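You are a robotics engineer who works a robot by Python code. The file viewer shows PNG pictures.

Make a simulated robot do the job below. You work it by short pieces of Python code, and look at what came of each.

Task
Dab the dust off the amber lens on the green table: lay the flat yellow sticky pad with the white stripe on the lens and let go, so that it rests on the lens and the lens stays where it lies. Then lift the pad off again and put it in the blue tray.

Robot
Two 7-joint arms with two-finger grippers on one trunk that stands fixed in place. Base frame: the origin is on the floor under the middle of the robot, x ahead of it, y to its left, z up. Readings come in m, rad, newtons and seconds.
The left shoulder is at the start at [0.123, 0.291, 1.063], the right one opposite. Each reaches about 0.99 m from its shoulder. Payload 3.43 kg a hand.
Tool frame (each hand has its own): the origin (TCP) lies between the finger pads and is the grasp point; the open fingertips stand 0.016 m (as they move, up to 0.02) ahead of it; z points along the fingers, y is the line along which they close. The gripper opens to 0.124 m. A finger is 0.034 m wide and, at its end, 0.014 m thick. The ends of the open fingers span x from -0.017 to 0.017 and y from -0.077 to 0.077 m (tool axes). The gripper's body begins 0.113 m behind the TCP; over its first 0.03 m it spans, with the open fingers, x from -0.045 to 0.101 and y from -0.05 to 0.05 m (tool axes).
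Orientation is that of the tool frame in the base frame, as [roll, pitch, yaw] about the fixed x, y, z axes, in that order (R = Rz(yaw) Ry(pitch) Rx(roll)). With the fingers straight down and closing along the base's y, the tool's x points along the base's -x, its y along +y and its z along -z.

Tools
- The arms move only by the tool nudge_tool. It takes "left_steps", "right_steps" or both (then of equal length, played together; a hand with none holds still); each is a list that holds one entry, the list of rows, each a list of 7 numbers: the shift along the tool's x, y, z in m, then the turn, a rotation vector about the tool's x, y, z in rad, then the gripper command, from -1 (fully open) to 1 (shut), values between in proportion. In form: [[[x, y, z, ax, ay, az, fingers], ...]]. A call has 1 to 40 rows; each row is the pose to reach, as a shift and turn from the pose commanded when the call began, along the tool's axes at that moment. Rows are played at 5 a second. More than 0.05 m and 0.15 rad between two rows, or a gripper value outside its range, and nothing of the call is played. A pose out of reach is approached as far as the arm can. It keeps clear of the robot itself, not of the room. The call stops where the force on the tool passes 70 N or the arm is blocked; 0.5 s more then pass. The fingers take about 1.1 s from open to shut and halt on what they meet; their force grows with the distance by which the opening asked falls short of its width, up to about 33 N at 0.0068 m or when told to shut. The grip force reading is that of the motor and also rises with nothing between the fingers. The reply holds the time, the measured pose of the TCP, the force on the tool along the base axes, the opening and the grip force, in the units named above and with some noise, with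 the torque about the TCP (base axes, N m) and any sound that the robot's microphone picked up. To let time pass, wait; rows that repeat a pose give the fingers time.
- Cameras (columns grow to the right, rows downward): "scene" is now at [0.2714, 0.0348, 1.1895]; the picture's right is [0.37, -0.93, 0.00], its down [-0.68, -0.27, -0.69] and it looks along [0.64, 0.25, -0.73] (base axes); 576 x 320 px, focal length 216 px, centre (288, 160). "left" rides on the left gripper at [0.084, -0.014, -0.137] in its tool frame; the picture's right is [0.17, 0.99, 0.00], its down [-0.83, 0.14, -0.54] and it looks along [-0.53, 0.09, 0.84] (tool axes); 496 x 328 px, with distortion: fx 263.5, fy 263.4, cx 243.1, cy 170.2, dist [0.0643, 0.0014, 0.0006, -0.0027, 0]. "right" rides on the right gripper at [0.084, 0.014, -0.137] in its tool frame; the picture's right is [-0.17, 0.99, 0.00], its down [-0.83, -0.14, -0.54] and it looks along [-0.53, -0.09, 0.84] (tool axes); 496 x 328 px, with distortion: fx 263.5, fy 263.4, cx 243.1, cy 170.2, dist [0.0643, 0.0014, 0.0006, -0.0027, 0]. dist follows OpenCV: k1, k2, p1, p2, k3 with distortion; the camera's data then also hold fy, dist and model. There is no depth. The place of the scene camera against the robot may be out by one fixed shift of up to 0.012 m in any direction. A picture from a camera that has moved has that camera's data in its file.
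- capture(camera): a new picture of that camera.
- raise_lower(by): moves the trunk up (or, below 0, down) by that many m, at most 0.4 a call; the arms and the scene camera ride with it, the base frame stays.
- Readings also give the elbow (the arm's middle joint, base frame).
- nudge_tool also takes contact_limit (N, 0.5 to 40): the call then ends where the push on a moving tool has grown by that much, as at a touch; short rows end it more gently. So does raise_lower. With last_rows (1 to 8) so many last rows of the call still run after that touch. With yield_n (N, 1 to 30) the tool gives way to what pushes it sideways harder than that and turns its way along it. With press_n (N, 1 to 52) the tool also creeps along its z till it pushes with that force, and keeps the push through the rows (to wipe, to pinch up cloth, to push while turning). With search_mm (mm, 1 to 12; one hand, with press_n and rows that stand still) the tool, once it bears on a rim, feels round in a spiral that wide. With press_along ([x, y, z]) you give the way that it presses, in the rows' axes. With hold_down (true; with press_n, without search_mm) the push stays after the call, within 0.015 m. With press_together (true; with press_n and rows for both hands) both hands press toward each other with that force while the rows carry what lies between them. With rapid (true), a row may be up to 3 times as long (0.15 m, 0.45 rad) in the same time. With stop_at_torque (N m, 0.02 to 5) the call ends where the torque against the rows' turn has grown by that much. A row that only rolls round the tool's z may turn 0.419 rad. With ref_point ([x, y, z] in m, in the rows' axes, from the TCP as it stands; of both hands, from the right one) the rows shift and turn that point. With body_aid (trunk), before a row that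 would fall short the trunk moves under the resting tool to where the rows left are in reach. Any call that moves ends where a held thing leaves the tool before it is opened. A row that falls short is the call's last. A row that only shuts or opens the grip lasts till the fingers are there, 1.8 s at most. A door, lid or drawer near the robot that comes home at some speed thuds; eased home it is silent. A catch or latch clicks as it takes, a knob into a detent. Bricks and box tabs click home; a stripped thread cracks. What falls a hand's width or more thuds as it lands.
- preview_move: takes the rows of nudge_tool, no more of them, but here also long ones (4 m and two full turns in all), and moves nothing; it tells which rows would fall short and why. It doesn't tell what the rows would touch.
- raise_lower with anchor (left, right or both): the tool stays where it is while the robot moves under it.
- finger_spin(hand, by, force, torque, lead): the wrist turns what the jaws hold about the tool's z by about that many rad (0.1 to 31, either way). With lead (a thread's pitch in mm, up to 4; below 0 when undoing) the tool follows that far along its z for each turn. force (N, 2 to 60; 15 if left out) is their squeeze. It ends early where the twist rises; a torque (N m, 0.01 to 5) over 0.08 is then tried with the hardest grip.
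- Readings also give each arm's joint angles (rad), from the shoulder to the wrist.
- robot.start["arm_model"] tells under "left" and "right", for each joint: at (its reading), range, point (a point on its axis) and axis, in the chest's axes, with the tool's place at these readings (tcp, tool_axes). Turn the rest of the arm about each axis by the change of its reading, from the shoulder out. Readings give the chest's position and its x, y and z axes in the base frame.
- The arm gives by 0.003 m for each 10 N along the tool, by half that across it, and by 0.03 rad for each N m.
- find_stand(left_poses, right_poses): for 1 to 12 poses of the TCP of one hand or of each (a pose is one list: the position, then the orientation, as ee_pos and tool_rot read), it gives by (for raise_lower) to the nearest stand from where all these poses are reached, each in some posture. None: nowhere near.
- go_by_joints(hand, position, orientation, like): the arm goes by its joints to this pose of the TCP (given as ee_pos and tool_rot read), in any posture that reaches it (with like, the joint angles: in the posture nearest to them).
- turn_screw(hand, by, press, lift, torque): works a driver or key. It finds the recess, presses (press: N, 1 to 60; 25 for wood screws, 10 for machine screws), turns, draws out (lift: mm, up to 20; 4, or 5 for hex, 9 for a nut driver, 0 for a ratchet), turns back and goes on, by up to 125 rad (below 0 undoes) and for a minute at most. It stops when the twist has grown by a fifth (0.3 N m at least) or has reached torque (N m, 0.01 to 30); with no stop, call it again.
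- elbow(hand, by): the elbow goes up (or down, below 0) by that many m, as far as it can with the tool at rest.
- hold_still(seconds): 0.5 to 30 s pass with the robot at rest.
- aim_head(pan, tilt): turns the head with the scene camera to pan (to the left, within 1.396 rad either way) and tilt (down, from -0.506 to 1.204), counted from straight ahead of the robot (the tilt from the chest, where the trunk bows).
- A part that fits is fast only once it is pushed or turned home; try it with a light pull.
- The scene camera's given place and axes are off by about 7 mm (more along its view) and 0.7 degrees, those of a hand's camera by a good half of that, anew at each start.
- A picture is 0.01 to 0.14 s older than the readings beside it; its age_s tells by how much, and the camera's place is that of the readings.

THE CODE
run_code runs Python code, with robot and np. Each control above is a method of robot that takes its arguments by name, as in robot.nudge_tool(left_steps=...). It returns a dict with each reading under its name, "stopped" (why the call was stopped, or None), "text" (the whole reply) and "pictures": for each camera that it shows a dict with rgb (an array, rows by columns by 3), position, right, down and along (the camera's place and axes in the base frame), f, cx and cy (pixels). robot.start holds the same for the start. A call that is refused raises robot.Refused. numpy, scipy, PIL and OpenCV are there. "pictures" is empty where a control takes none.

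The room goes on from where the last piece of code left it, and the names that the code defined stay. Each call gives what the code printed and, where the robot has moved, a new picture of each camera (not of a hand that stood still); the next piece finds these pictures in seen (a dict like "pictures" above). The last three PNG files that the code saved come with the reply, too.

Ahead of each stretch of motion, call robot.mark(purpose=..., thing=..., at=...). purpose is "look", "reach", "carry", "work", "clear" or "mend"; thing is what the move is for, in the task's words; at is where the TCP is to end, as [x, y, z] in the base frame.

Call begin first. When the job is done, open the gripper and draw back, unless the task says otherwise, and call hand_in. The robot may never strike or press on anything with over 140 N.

Request:
begin()

```text
The code runs in /workdir/runs/start0.
time_s: 0.0
left_ee_pos: [0.4565, 0.5085, 1.0477]
left_tool_rot: [3.141, 0.0, -3.141]
left_contact_force: [-0.3, 0.2, 0.0]
left_torque: [-0.05, -0.01, 0.01]
left_grip_width: 0.1241
left_finger_force: 0.1
left_joint angles: [0.644, 2.374, 0.297, 1.885, -1.459, 0.82, 2.08]
left_elbow: [0.1643, 0.5506, 1.3464]
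right_ee_pos: [0.4294, 0.0561, 0.959]
right_tool_rot: [-3.141, 0.0, 3.142]
right_contact_force: [-0.1, -1.3, -0.4]
right_torque: [0.01, 0.01, 0.01]
right_grip_width: 0.1241
right_finger_force: 0.1
right_joint angles: [2.859, -0.073, -1.494, 1.778, -1.459, 0.583, -2.805]
right_elbow: [0.4361, -0.2299, 1.2776]
trunk travel left (down, up): [-0.214, 0.377]
chest position: [0.1075, -0.0004, 1.0759]
chest axes: [[0.7685, 0.0, -0.6399], [0.0, 1.0, 0.0], [0.6399, 0.0, 0.7685]]
head pan, tilt: [0.38, 0.813]
at 0 s; pictures: scene, right, left
```

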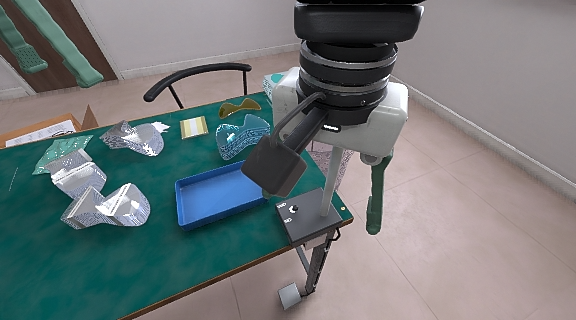

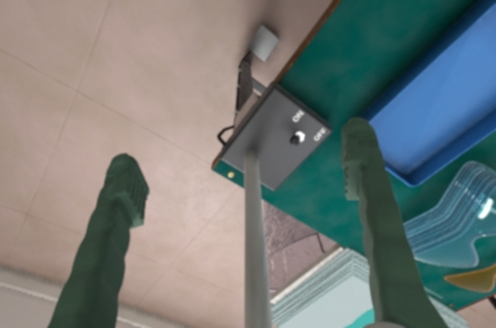

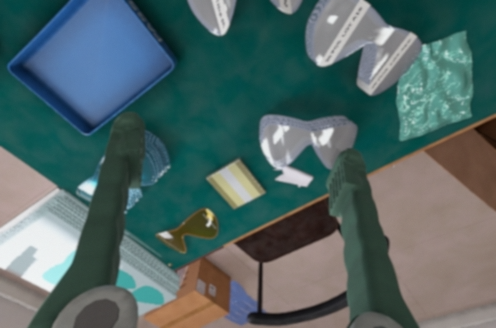

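```python
import cv2
from PIL import Image
s=robot.start
print(s.keys())
for k,p in s['pictures'].items():
    print(k,{a:b for a,b in p.items() if a!='rgb'})
print(s['arm_model'])
def save(p,name,box=None,z=3):
    im=Image.fromarray(np.asarray(p['rgb']).astype(np.uint8))
    if box: im=im.crop(box)
    im=im.resize((im.width*z,im.height*z),Image.BICUBIC); im.save(name)
save(s['pictures']['scene'],'a.png',z=3)
save(s['pictures']['left'],'b.png',z=3)
save(s['pictures']['right'],'c.png',z=3)
```

```text
dict_keys(['stopped', 'text', 'time_s', 'left_ee_pos', 'left_tool_rot', 'left_contact_force', 'left_torque', 'left_grip_width', 'left_finger_force', 'left_joint angles', 'left_elbow', 'right_ee_pos', 'right_tool_rot', 'right_contact_force', 'right_torque', 'right_grip_width', 'right_finger_force', 'right_joint angles', 'right_elbow', 'trunk travel left (down, up)', 'chest position', 'chest axes', 'head pan, tilt', 'pictures', 'arm_model'])
scene {'position': array([0.2714, 0.0348, 1.1895]), 'right': array([ 0.3708, -0.9287,  0.    ]), 'down': array([-0.6753, -0.2696, -0.6865]), 'along': array([ 0.6376,  0.2546, -0.7271]), 'f': 215.6, 'cx': 288.0, 'cy': 160.0, 'age_s': 0.022}
right {'position': array([0.3447, 0.0699, 1.0949]), 'right': array([0.1655, 0.9862, 0.0017]), 'down': array([ 0.8297, -0.1401,  0.5404]), 'along': array([ 0.5331, -0.088 , -0.8414]), 'f': 263.5, 'cx': 243.1, 'cy': 170.2, 'fy': 263.4, 'dist': array([ 0.0643,  0.0014,  0.0006, -0.0027,  0.    ]), 'model': 'radial', 'age_s': 0.05}
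left {'position': array([0.3726, 0.4934, 1.1838]), 'right': array([-1.655e-01,  9.862e-01,  3.000e-04]), 'down': array([0.8306, 0.1393, 0.5393]), 'along': array([ 0.5318,  0.0894, -0.8421]), 'f': 263.5, 'cx': 243.1, 'cy': 170.2, 'fy': 263.4, 'dist': array([ 0.0643,  0.0014,  0.0006, -0.0027,  0.    ]), 'model': 'radial', 'age_s': 0.034}
{'left': {'at': [0.64385, 2.374, 0.29653, 1.88513, -1.45997, 0.81996, 2.08078], 'range': [[-1.15192, 2.96706], [-0.40143, 2.56563], [-2.56563, 2.56563], [0.03491, 2.51327], [-1.46608, 1.46608], [-2.00713, 2.00713], [-3.00197, 3.00197]], 'point': [[0.02, 0.2161, 0.0], [0.02, 0.291, 0.0], [-0.0299, 0.3711, 0.0664], [-0.1255, 0.5514, 0.2451], [0.0725, 0.4566, 0.4136], [0.1296, 0.5078, 0.3898], [0.1648, 0.5078, 0.3476]], 'axis': [[0.0, -1.0, 0.0], [0.7998, 0.0, 0.6002], [0.4319, -0.6944, -0.5755], [0.6323, 0.6882, -0.3558], [0.2119, -0.5954, -0.775], [-0.6707, 0.4882, -0.5585], [-0.6399, -0.0001, 0.7684]], 'slides': [False, False, False, False, False, False, False], 'tcp': [0.2864, 0.5078, 0.2016], 'tool_axes': [[-0.7684, 0.0, -0.6399], [-0.0001, 1.0, 0.0], [0.6399, 0.0001, -0.7684]]}, 'right': {'at': [2.85885, -0.07243, -1.49453, 1.77832, -1.45997, 0.58329, -2.80544], 'range': [[-1.15192, 2.96706], [-0.40143, 2.56563], [-2.56563, 2.56563], [0.03491, 2.51327], [-1.46608, 1.46608], [-2.00713, 2.00713], [-3.00197, 3.00197]], 'point': [[0.02, -0.216, 0.0], [0.02, -0.291, 0.0], [0.0521, -0.2826, 0.1106], [0.1241, -0.2312, 0.367], [0.0913, 0.0411, 0.3296], [0.1663, 0.0557, 0.3048], [0.2015, 0.0557, 0.2625]], 'axis': [[0.0, -1.0, 0.0], [0.9603, 0.0, -0.279], [0.2783, 0.0724, 0.9578], [-0.956, -0.0761, 0.2835], [0.253, 0.2758, 0.9273], [-0.2535, 0.9439, -0.2115], [0.6399, -0.0003, -0.7685]], 'slides': [False, False, False, False, False, False, False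], 'tcp': [0.323, 0.0556, 0.1165], 'tool_axes': [[-0.7685, -0.0004, -0.6399], [-0.0001, 1.0, -0.0005], [0.6399, -0.0003, -0.7685]]}}
at 0 s; pictures: a.png, b.png, c.png
```

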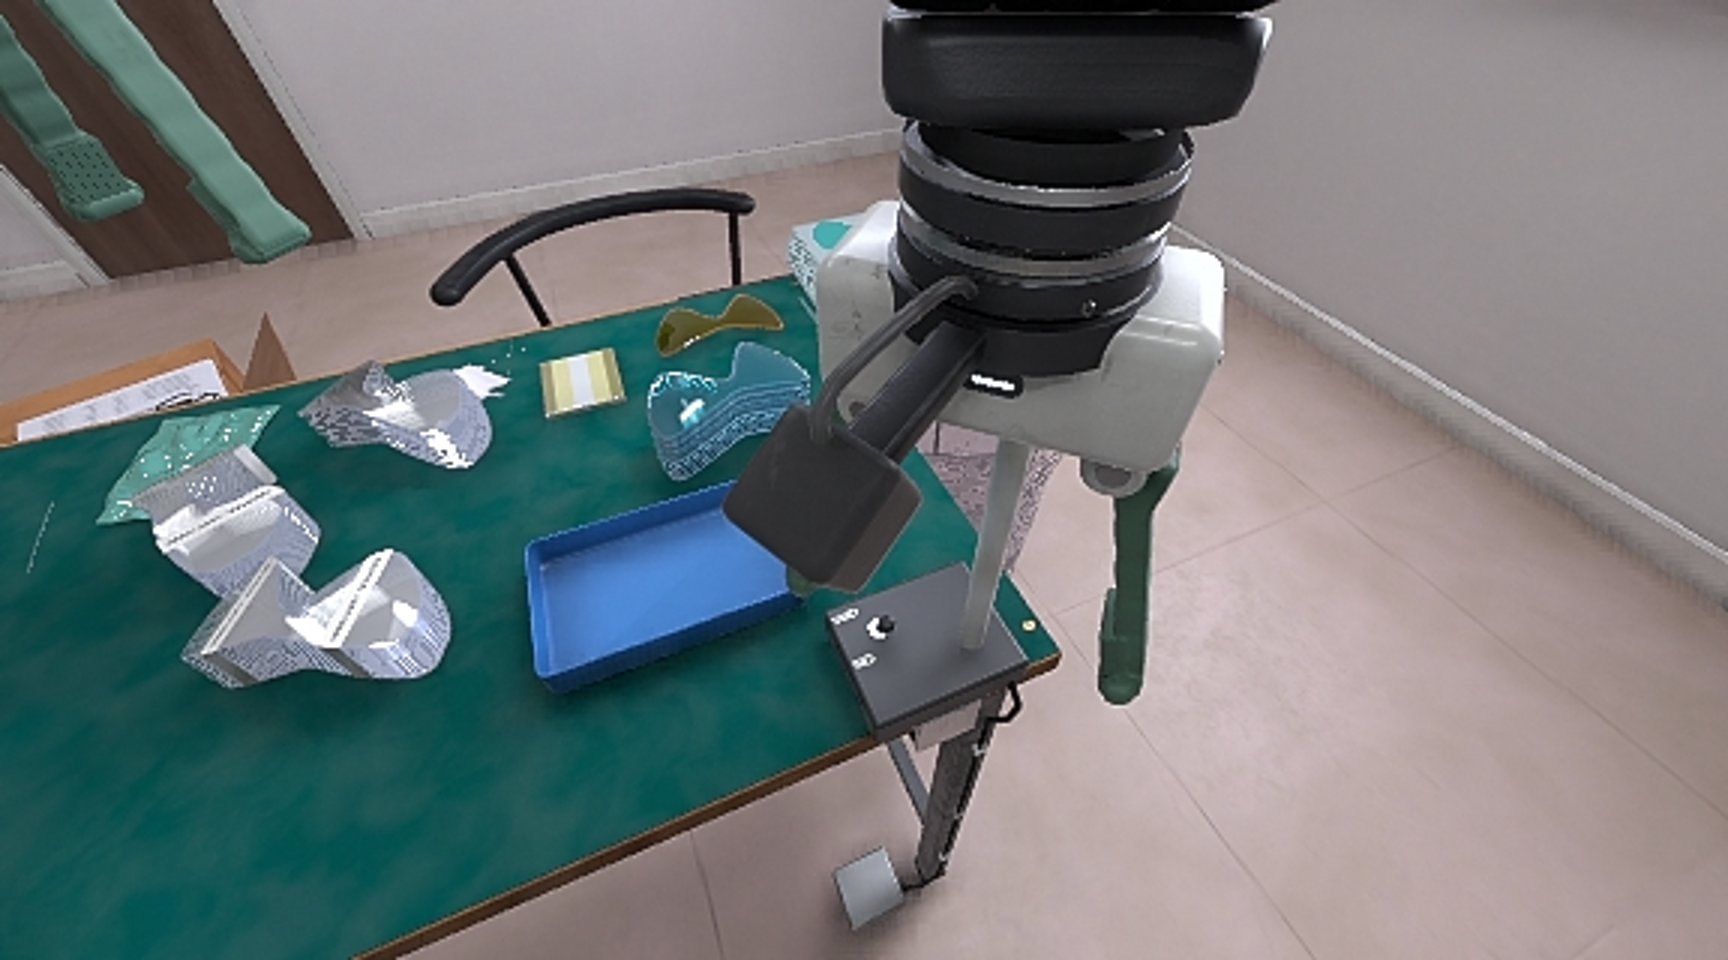

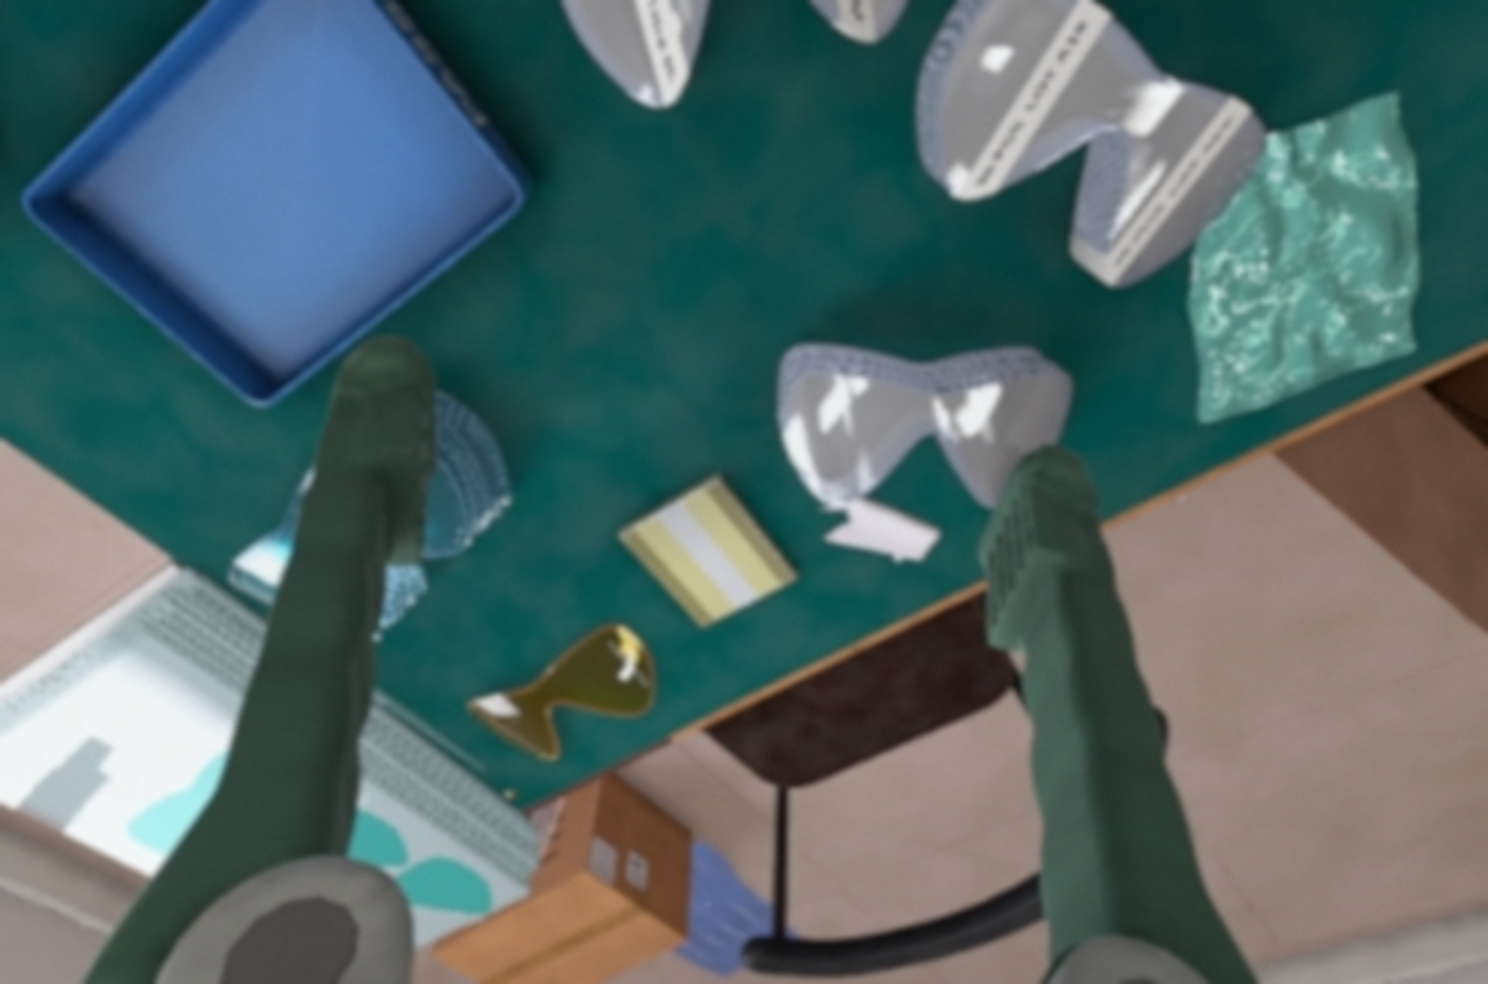

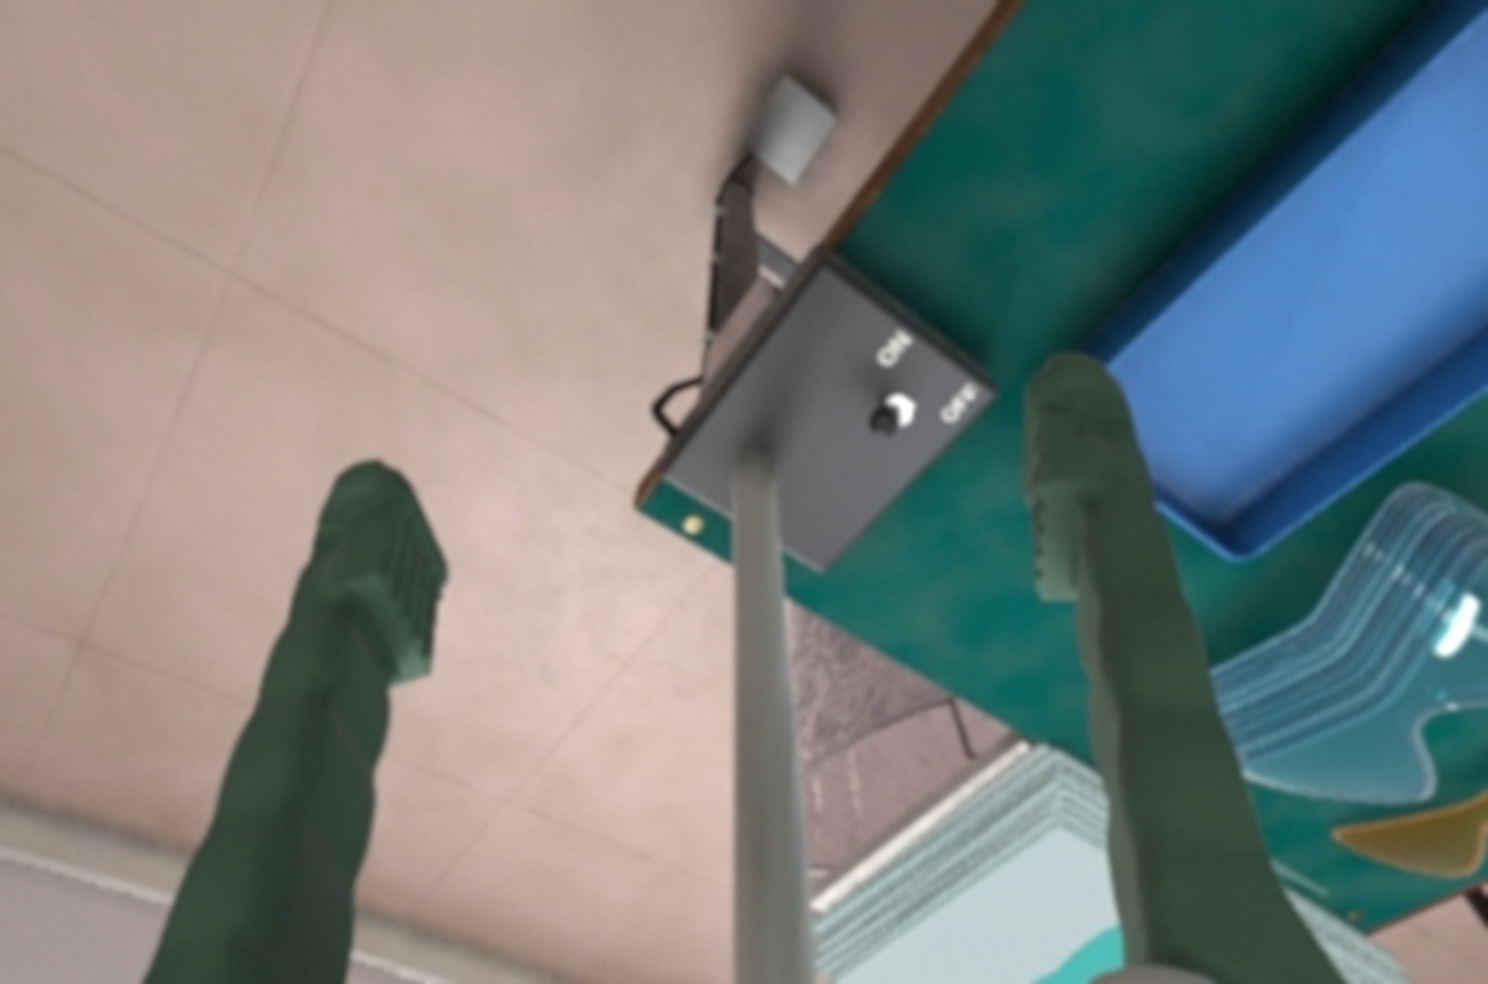

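```python
def cap(cam,n=6):
    ps=[robot.capture(camera=cam)['pictures'][cam] for i in range(n)]
    p=dict(ps[-1]); p['rgb']=np.mean([q['rgb'].astype(float) for q in ps],0)
    for k in ['position','right','down','along']: p[k]=np.mean([q[k] for q in ps],0)
    return p
S0=cap('scene');L0=cap('left');R0=cap('right')
def zoom(p,name,box,z=8,grid=10):
    im=np.clip(p['rgb'],0,255).astype(np.uint8)[box[1]:box[3],box[0]:box[2]]
    im=cv2.resize(im,None,fx=z,fy=z,interpolation=cv2.INTER_CUBIC)
    for x in range((box[0]//grid+1)*grid,box[2],grid):
        X=int((x-box[0]+.5)*z); cv2.line(im,(X,0),(X,8),(255,255,255),1); cv2.putText(im,str(x),(X-12,22),0,.4,(255,255,255),1)
    for y in range((box[1]//grid+1)*grid,box[3],grid):
        Y=int((y-box[1]+.5)*z); cv2.line(im,(0,Y),(8,Y),(255,255,255),1); cv2.putText(im,str(y),(10,Y+4),0,.4,(255,255,255),1)
    Image.fromarray(im).save(name); return im
zoom(S0,'a.png',(165,85,285,165),12)
zoom(L0,'b.png',(145,145,285,275),9)
zoom(R0,'c.png',(396,228,496,328),9)
```

```text
at 0 s; pictures: a.png, b.png, c.png
```

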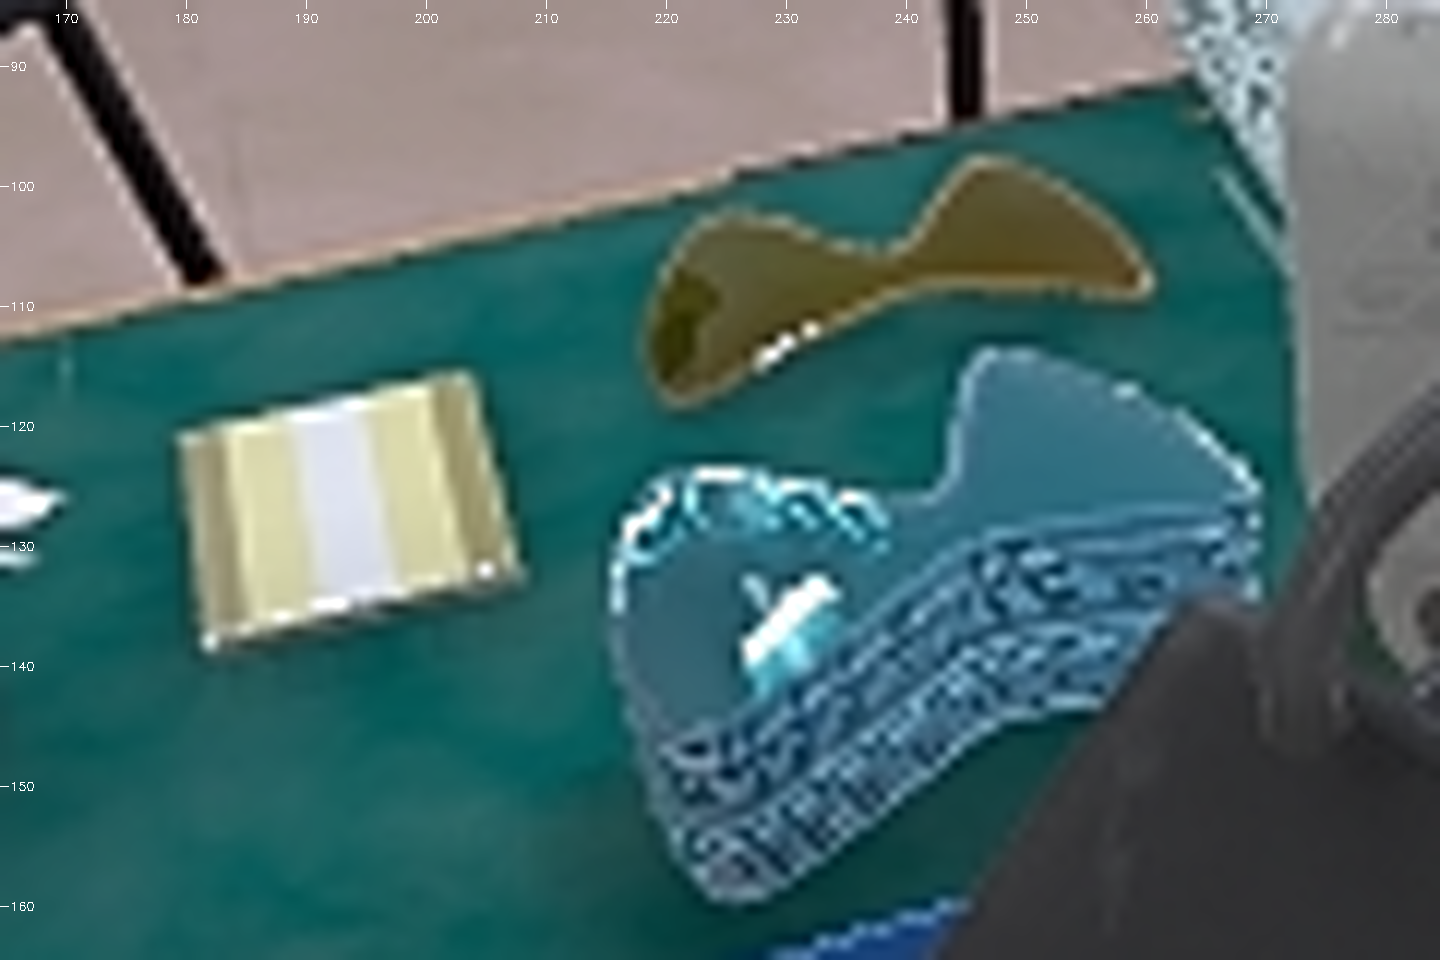

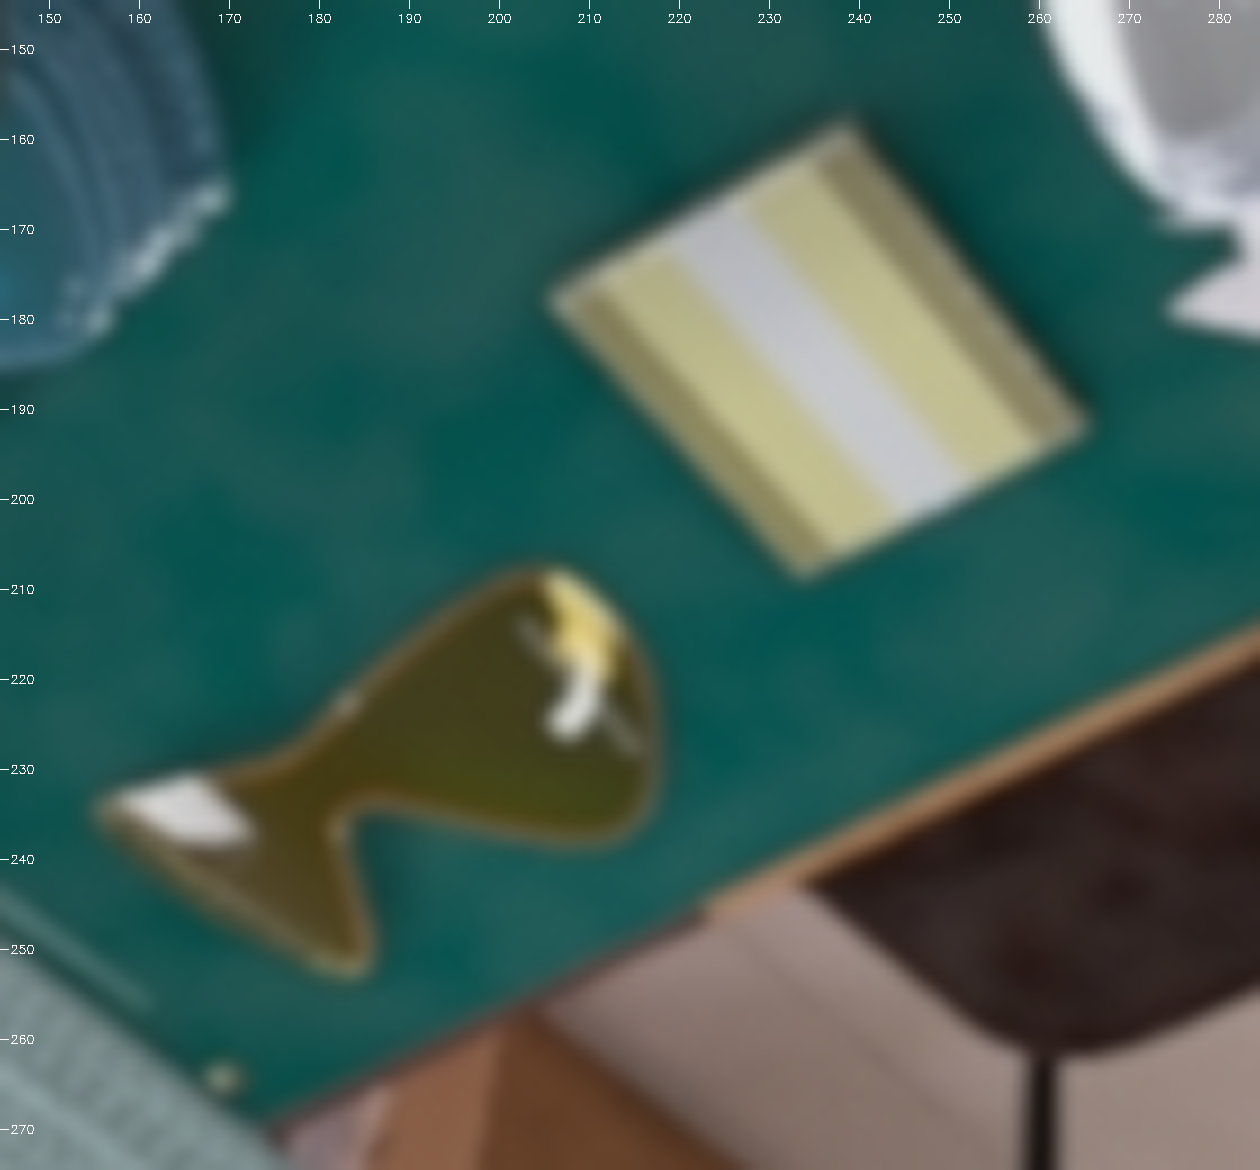

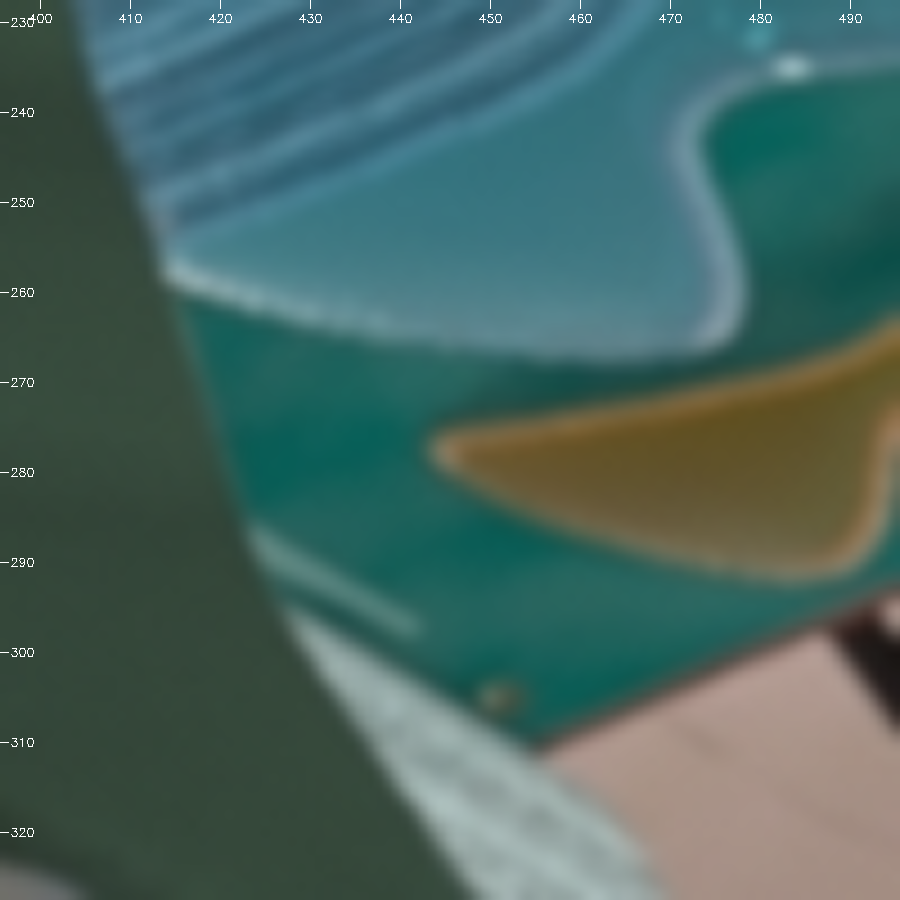

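```python
def ray(p,uv):
    f=p['f'];fy=p.get('fy',f)
    K=np.array([[f,0,p['cx']],[0,fy,p['cy']],[0,0,1.]])
    d=np.array(p.get('dist',np.zeros(5)),float)
    n=cv2.undistortPoints(np.array([[uv]],float),K,d)[0,0]
    v=p['right']*n[0]+p['down']*n[1]+p['along']
    return np.array(p['position'],float),v/np.linalg.norm(v)
def proj(p,X):
    X=np.atleast_2d(X).astype(float)-p['position']
    C=X@np.array([p['right'],p['down'],p['along']]).T
    f=p['f'];fy=p.get('fy',f)
    K=np.array([[f,0,p['cx']],[0,fy,p['cy']],[0,0,1.]])
    return cv2.projectPoints(C,np.zeros(3),np.zeros(3),K,np.array(p.get('dist',np.zeros(5)),float))[0][:,0]
def tri(*obs):
    A=np.zeros((3,3));b=np.zeros(3);rs=[]
    for p,uv in obs:
        o,v=ray(p,uv);M=np.eye(3)-np.outer(v,v);A+=M;b+=M@o;rs.append((o,M))
    X=np.linalg.solve(A,b)
    return X.round(4),[round(float(np.linalg.norm(M@(X-o))),4) for o,M in rs]
def onz(p,uv,z):
    o,v=ray(p,uv);return o+v*(z-o[2])/v[2]
pairs={'pad near left':((181.3,139),(238.8,157.5)),'pad near right':((208.3,132.8),(205,177.8)),'pad far right':((203.6,115),(233.7,209.3)),'pad far left':((179,120.5),(266,192)),
'lens near left tip':((221,118.3),(204,207.5)),'lens right tip':((260.7,108.5),(155,234.5)),'nose':((239,105),(184,234.5)),'far right':((246,97.5),(184,253)),'far left':((225,102),(212,238.5)),'screw':((264.5,94),(169.3,264.3)),
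'tray far left':((176,182),(174.5,66))}
for k,(a,b) in pairs.items(): print(k,tri((S0,a),(L0,b)))
print('screw',tri((R0,(451,305)),(L0,(169.3,264.3))))
print('lens tip',tri((R0,(443,277.5)),(L0,(155,234.5))))
print('tray far right',tri((R0,(414,186.5)),(L0,(87,135.5))))
print('screw near',tri((R0,(230.5,174.5)),(S0,(342.5,208))))
print('pole base',tri((R0,(251,152)),(S0,(324,215))))
print('table corner',tri((R0,(212,169)),(S0,(353,218))))
```

```text
pad near left (array([0.6178, 0.5267, 0.7512]), [0.001, 0.001])
pad near right (array([0.6744, 0.4681, 0.7509]), [0.0014, 0.0014])
pad far right (array([0.7422, 0.5355, 0.7564]), [0.0007, 0.0007])
pad far left (array([0.6867, 0.5937, 0.7553]), [0.0007, 0.0007])
lens near left tip (array([0.7518, 0.4728, 0.7523]), [0.0001, 0.0001])
lens right tip (array([0.8489, 0.371 , 0.7548]), [0.0018, 0.0018])
nose (array([0.818 , 0.4378, 0.7728]), [0.0007, 0.0007])
far right (array([0.8749, 0.4414, 0.7723]), [0.0013, 0.0013])
far left (array([0.8235, 0.4993, 0.7689]), [0.0005, 0.0005])
screw (array([0.9495, 0.405 , 0.7523]), [0.001, 0.001])
tray far left (array([0.4702, 0.4082, 0.77  ]), [0.0008, 0.0008])
screw (array([0.9444, 0.4049, 0.7624]), [0.0062, 0.0062])
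lens tip (array([0.8472, 0.3709, 0.7635]), [0.0073, 0.0073])
tray far right (array([0.6051, 0.2734, 0.7837]), [0.0037, 0.0037])
screw near (array([0.5595, 0.0148, 0.7579]), [0.0027, 0.0027])
pole base (array([0.5455, 0.05  , 0.724 ]), [0.0019, 0.0019])
table corner (array([ 0.5516, -0.0134,  0.7459]), [0.0034, 0.0034])
at 0 s; pictures: none, as the robot has not moved
```

```python
robot.mark(purpose="look",thing="the space above the green table and the amber lens",at=list(robot.start['left_ee_pos']))
r=robot.aim_head(pan=0.65,tilt=0.35)
print(r['text'])
S1=cap('scene')
save(S1,'a.png',z=3)
```

```text
time_s: 1.3
left_ee_pos: [0.4565, 0.5085, 1.0477]
left_tool_rot: [3.141, 0.0, -3.141]
left_contact_force: [-0.2, 0.3, -0.3]
left_torque: [-0.03, 0.0, -0.05]
left_grip_width: 0.1241
left_finger_force: 0.1
left_joint angles: [0.644, 2.374, 0.297, 1.885, -1.459, 0.82, 2.08]
left_elbow: [0.1643, 0.5506, 1.3464]
right_ee_pos: [0.4294, 0.0561, 0.959]
right_tool_rot: [-3.141, 0.0, 3.142]
right_contact_force: [0.4, -0.4, 0.9]
right_torque: [-0.01, 0.0, -0.02]
right_grip_width: 0.1241
right_finger_force: 0.1
right_joint angles: [2.859, -0.073, -1.494, 1.778, -1.459, 0.583, -2.805]
right_elbow: [0.4361, -0.2299, 1.2776]
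trunk travel left (down, up): [-0.214, 0.377]
chest position: [0.1075, -0.0004, 1.0759]
chest axes: [[0.7685, 0.0, -0.6399], [0.0, 1.0, 0.0], [0.6399, 0.0, 0.7685]]
head pan, tilt: [0.651, 0.353]
at 1 s; pictures: scene, a.png
```

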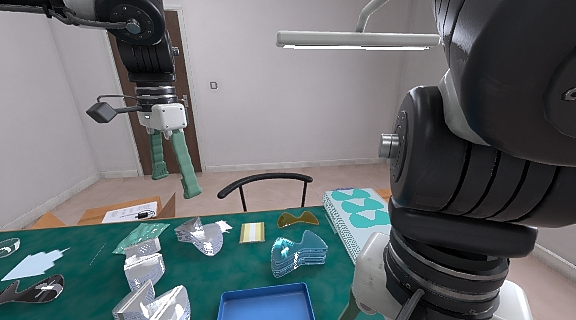

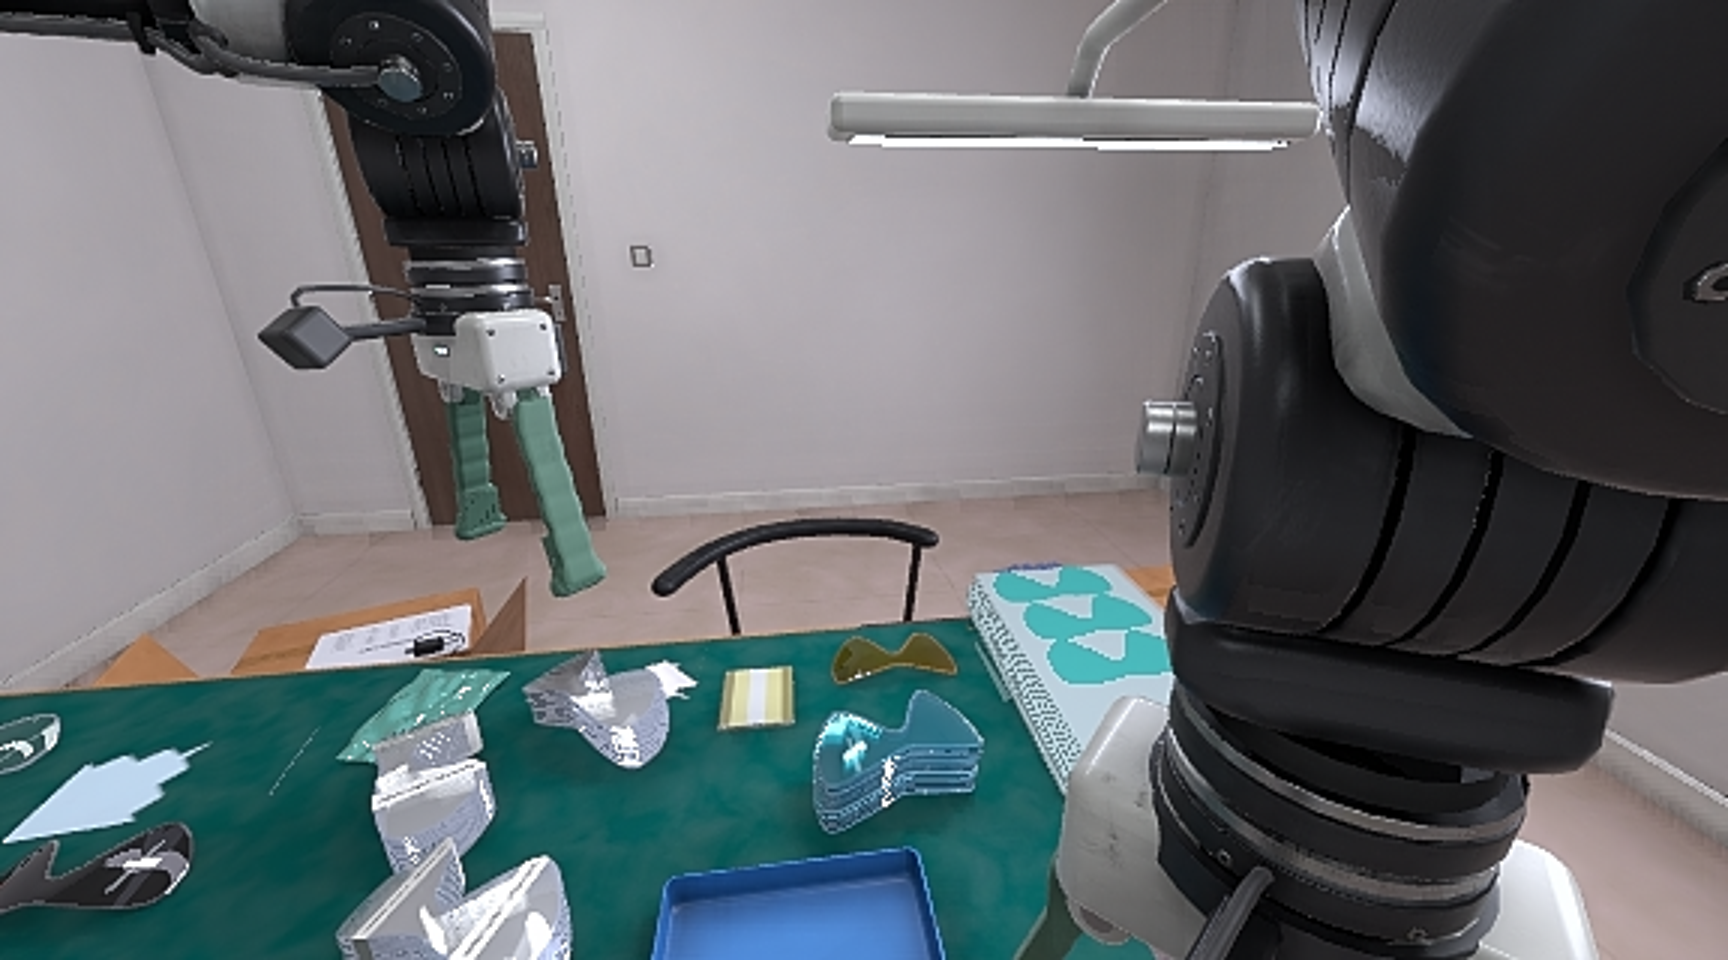

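```python
from scipy.spatial.transform import Rotation as Rot
def top(p,z,c,half,res=0.0005,name=None,yaw=0.):
    # picture up = direction yaw in base; picture left = 90deg ccw from it
    n=int(2*half/res);g=(np.arange(n)-n/2+.5)*res
    U,V=np.meshgrid(g,g)
    f=np.array([np.cos(yaw),np.sin(yaw)]);l=np.array([-np.sin(yaw),np.cos(yaw)])
    XY=np.array(c)[None,None,:2]-V[...,None]*f-U[...,None]*l
    X=np.concatenate([XY,np.full((n,n,1),z)],2).reshape(-1,3)-p['position']
    C=X@np.array([p['right'],p['down'],p['along']]).T
    x=C[:,0]/C[:,2];y=C[:,1]/C[:,2];d=np.array(p.get('dist',np.zeros(5)));r2=x*x+y*y
    k=1+d[0]*r2+d[1]*r2**2
    xd=x*k+2*d[2]*x*y+d[3]*(r2+2*x*x);yd=y*k+d[2]*(r2+2*y*y)+2*d[3]*x*y
    u=(xd*p['f']+p['cx']).reshape(n,n).astype(np.float32);v=(yd*p.get('fy',p['f'])+p['cy']).reshape(n,n).astype(np.float32)
    im=cv2.remap(np.clip(p['rgb'],0,255).astype(np.uint8),u,v,cv2.INTER_CUBIC)
    if name: Image.fromarray(im).save(name)
    return im
def gridon(im,c,half,res,step=.05):
    n=im.shape[0]
    for x in np.arange(np.ceil((c[0]-half)/step)*step,c[0]+half,step):
        Y=int(n/2-(x-c[0])/res);cv2.line(im,(0,Y),(n,Y),(255,255,255),1);cv2.putText(im,'x%.2f'%x,(2,Y-3),0,.4,(255,255,0),1)
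    for y in np.arange(np.ceil((c[1]-half)/step)*step,c[1]+half,step):
        X=int(n/2-(y-c[1])/res);cv2.line(im,(X,0),(X,n),(255,255,255),1);cv2.putText(im,'y%.2f'%y,(X+2,12),0,.4,(255,255,0),1)
    return im
c=(0.64,0.44)
Image.fromarray(np.hstack([gridon(top(p,0.753,c,.32,.0007),c,.32,.0007) for p in (L0,S0)])).save('a.png')
zoom(S1,'b.png',(130,95,230,205),9)
zoom(S0,'c.png',(0,0,120,100),9)
def Rdown(yaw): return Rot.from_euler('z',yaw).as_matrix()@np.diag([-1.,1,-1])
def rpy(R): return Rot.from_matrix(R).as_euler('xyz')
poses=[[0.68,0.531,0.77,*rpy(Rdown(0.78))],[0.815,0.435,0.79,*rpy(Rdown(0.78))],[0.815,0.435,0.84,*rpy(Rdown(0.78))],[0.49,0.29,0.78,*rpy(Rdown(0.78))]]
print(robot.find_stand(left_poses=poses)['text'])
R_=Rdown(0);p_=np.array(robot.start['left_ee_pos'])
rows=[]
for P in [[0.66,0.51,0.88]]+[q[:3] for q in poses]:
    rows.append([*(R_.T@(np.array(P)-p_)),*Rot.from_matrix(R_.T@Rdown(0.78)).as_rotvec(),-1])
print(robot.preview_move(left_steps=[rows])['text'])
```

```text
by: None
left hand would fall short: row 3, 4, 5 (row 3: joint 2, 5 at its end (1 is at the shoulder); short by 0.094 m and 0.0 rad; another posture of the arm reaches the last pose; with body_aid the robot looks for a place from which the rows are in reach)
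at 1 s; pictures: scene, a.png, b.png, c.png
```

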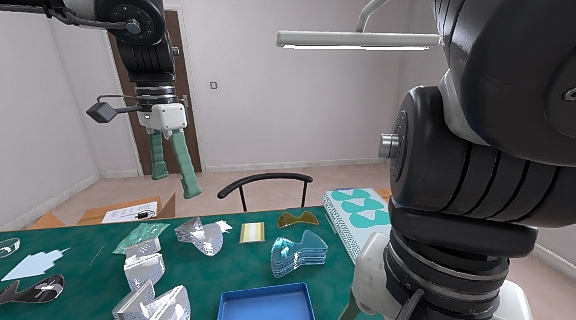

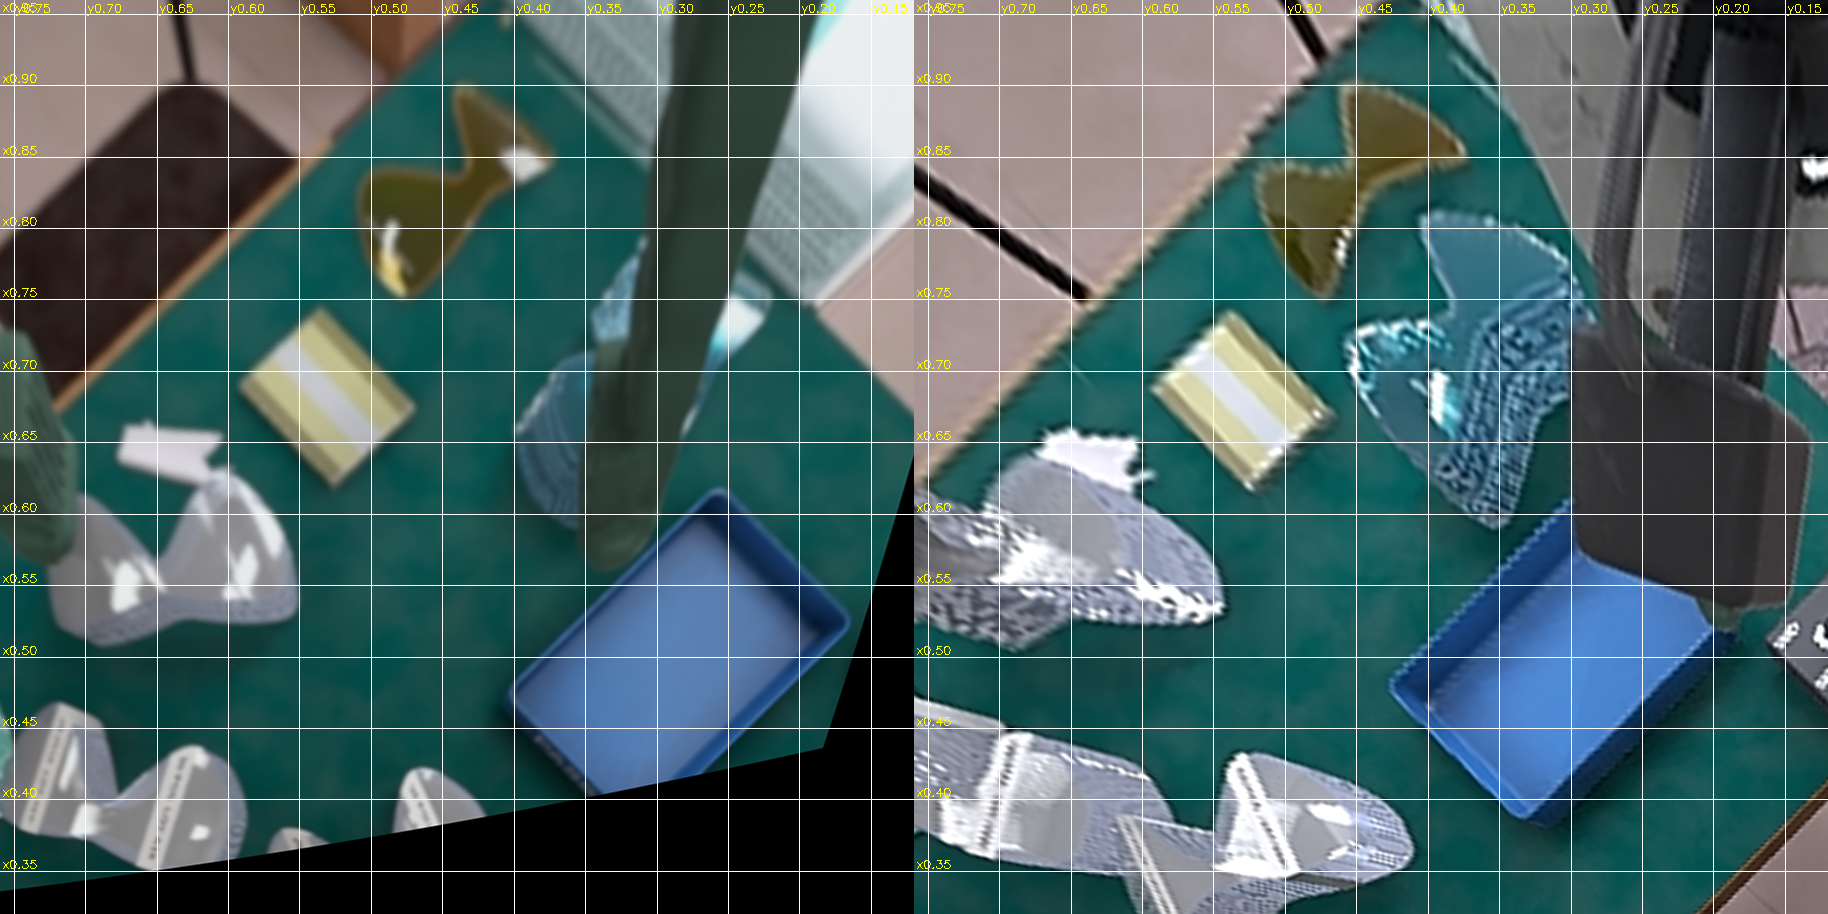

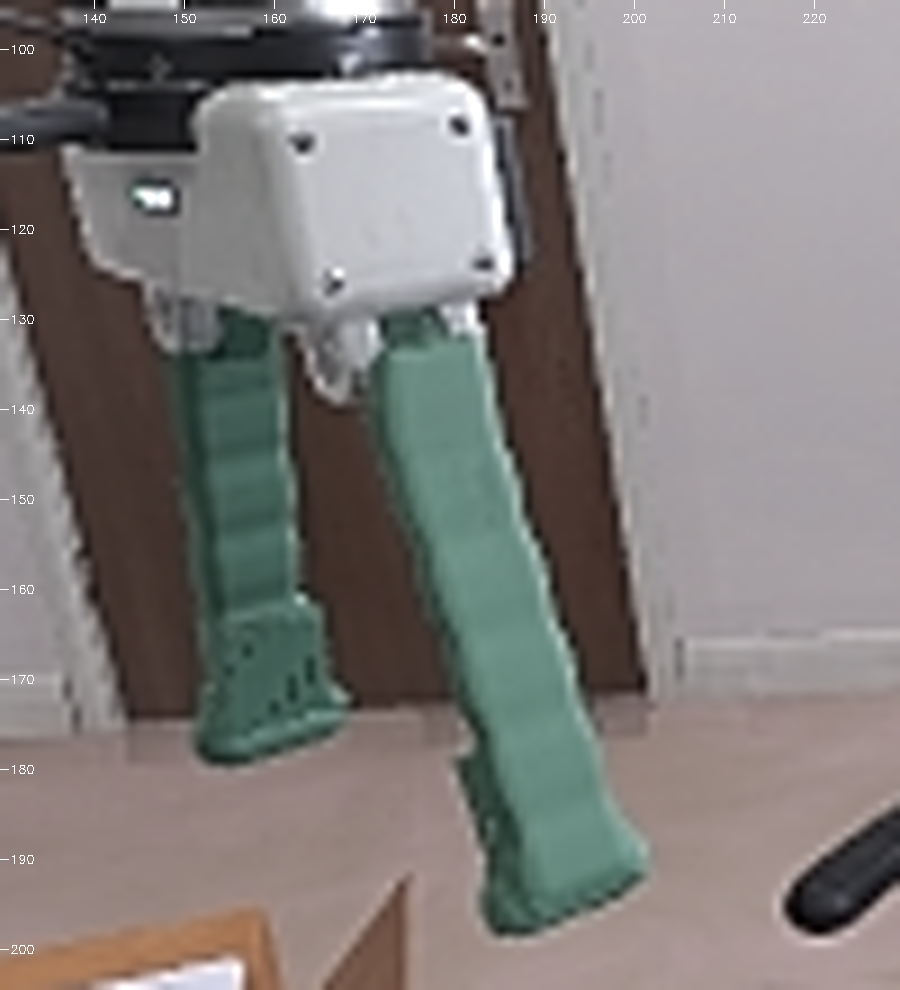

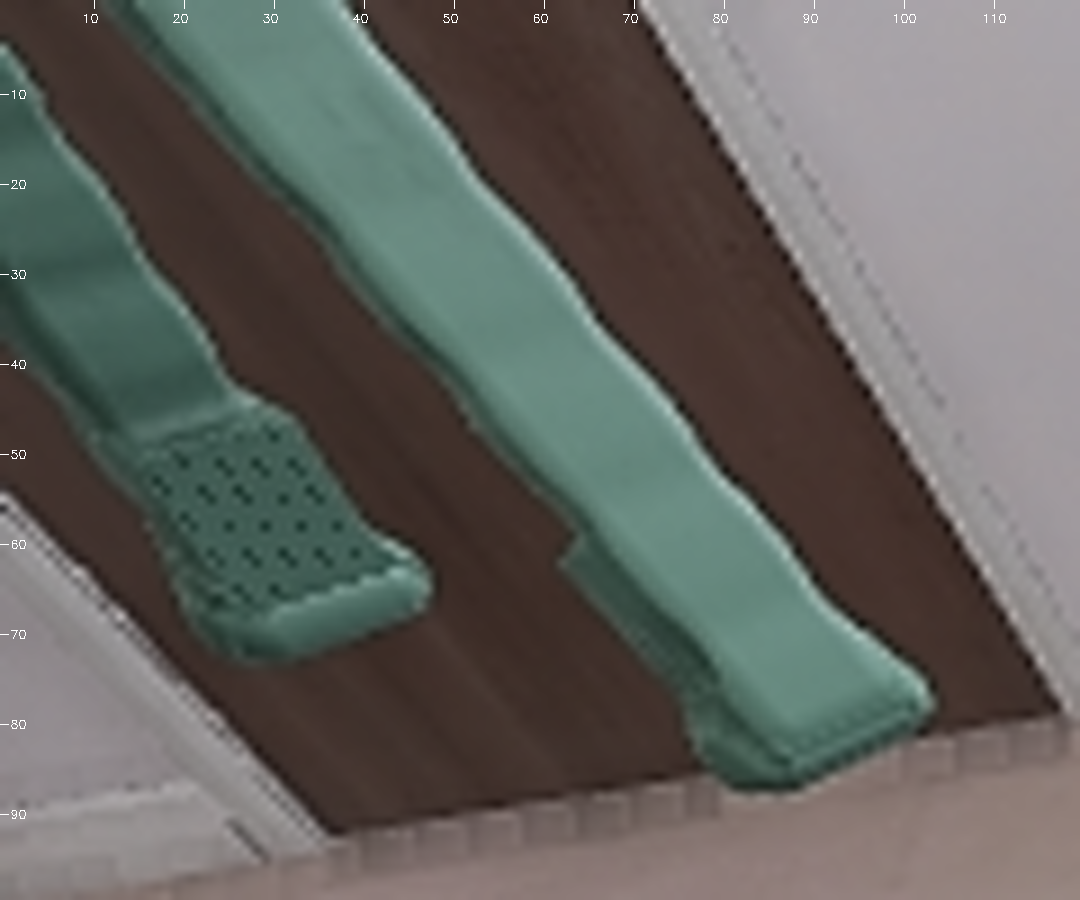

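```python
from scipy.optimize import least_squares
AM=robot.start['arm_model']
CP=np.array(robot.start['chest position']);CA=np.array(robot.start['chest axes']).T  # columns = axes
def fk(q,hand='left',cp=None,ca=None,pts=False):
    cp=CP if cp is None else cp; ca=CA if ca is None else ca
    m=AM[hand];R=np.eye(3);t=np.zeros(3);P=[]
    for i in range(7):
        a=np.array(m['axis'][i]);a=a/np.linalg.norm(a);p=np.array(m['point'][i])
        P.append(cp+ca@(R@p+t))
        Ri=Rot.from_rotvec(a*(q[i]-m['at'][i])).as_matrix()
        t=t+R@(p-Ri@p);R=R@Ri
    pos=cp+ca@(R@np.array(m['tcp'])+t);Rt=ca@R@np.array(m['tool_axes']).T
    return (pos,Rt,np.array(P)) if pts else (pos,Rt)
print(fk(AM['left']['at'],pts=True))
def ik(P,R,q0,hand='left',cp=None,ca=None,w=0.):
    lo,hi=np.array(AM[hand]['range']).T
    def f(q):
        p,r=fk(q,hand,cp,ca);return np.r_[p-P,0.3*Rot.from_matrix(r@R.T).as_rotvec(),w*(q-q0)]
    s=least_squares(f,np.clip(q0,lo+.011,hi-.011),bounds=(lo+.01,hi-.01),max_nfev=60)
    return s.x,np.linalg.norm(s.fun[:6])
rng=np.random.default_rng(0);lo,hi=np.array(AM['left']['range']).T
for P in poses:
    print(P[:3],robot.find_stand(left_poses=[P])['text'])
for P in poses[1:2]:
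    for k in range(14):
        q,e=ik(np.array(P[:3]),Rdown(.78),rng.uniform(lo,hi) if k else np.array(AM['left']['at']))
        print(q.round(2),round(e,4),fk(q,pts=True)[2][3].round(2))
```

```text
(array([0.45660224, 0.5074    , 1.04756224]), array([[-9.9998741e-01, -7.6850000e-05,  6.3990000e-05],
       [ 0.0000000e+00,  1.0000000e+00,  1.0000000e-04],
       [-6.3990000e-05,  6.3990000e-05, -9.9998741e-01]]), array([[0.12287   , 0.2157    , 1.063102  ],
       [0.12287   , 0.2906    , 1.063102  ],
       [0.12701121, 0.3707    , 1.14606141],
       [0.16789274, 0.551     , 1.3445668 ],
       [0.42787889, 0.4562    , 1.34735885],
       [0.45653062, 0.5074    , 1.29253026],
       [0.45657804, 0.5074    , 1.23757508]]))
[0.68, 0.531, 0.77] by: -0.1
[0.815, 0.435, 0.79] by: None
[0.815, 0.435, 0.84] by: None
[0.49, 0.29, 0.78] by: 0.0
[-0.75  2.56  1.43  0.85 -1.45  0.11  2.62] 0.0548 [0.46 0.48 1.1 ]
[ 2.21  0.38 -2.56  0.04  1.46  2.   -1.25] 0.0905 [0.49 0.42 1.02]
[-0.36  2.56  0.55  1.31 -0.72  0.5  -2.99] 0.0935 [0.42 0.49 1.2 ]
[ 2.47  0.18  2.56  0.49  1.12  0.97 -1.61] 0.0113 [0.5  0.38 1.11]
[-0.75  2.56  1.43  0.85 -1.45  0.11  2.62] 0.0548 [0.46 0.48 1.1 ]
[-0.36  2.56  0.55  1.31 -0.72  0.5  -2.99] 0.0935 [0.42 0.49 1.2 ]
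[-0.36  2.56  0.55  1.31 -0.72  0.5  -2.99] 0.0935 [0.42 0.49 1.2 ]
[ 2.69  0.41 -2.56  1.12 -0.85  0.58 -2.99] 0.0742 [0.46 0.43 1.19]
[ 2.69  0.41 -2.56  1.12 -0.85  0.58 -2.99] 0.0742 [0.46 0.43 1.19]
[-1.14  2.56  2.56  0.78  1.15 -2.   -0.58] 0.3044 [0.45 0.49 1.  ]
[ 2.2   0.11  0.02  0.05  1.   -1.55 -0.33] 0.0 [0.51 0.33 1.07]
[ 2.45  0.23 -2.56  0.44 -1.22  0.91  2.66] 0.0144 [0.5  0.36 1.11]
[ 2.21  0.38 -2.56  0.04  1.46  2.   -1.25] 0.0905 [0.49 0.42 1.02]
[-0.75  2.56  1.43  0.85 -1.45  0.11  2.62] 0.0548 [0.46 0.48 1.1 ]
at 1 s; pictures: scene
```

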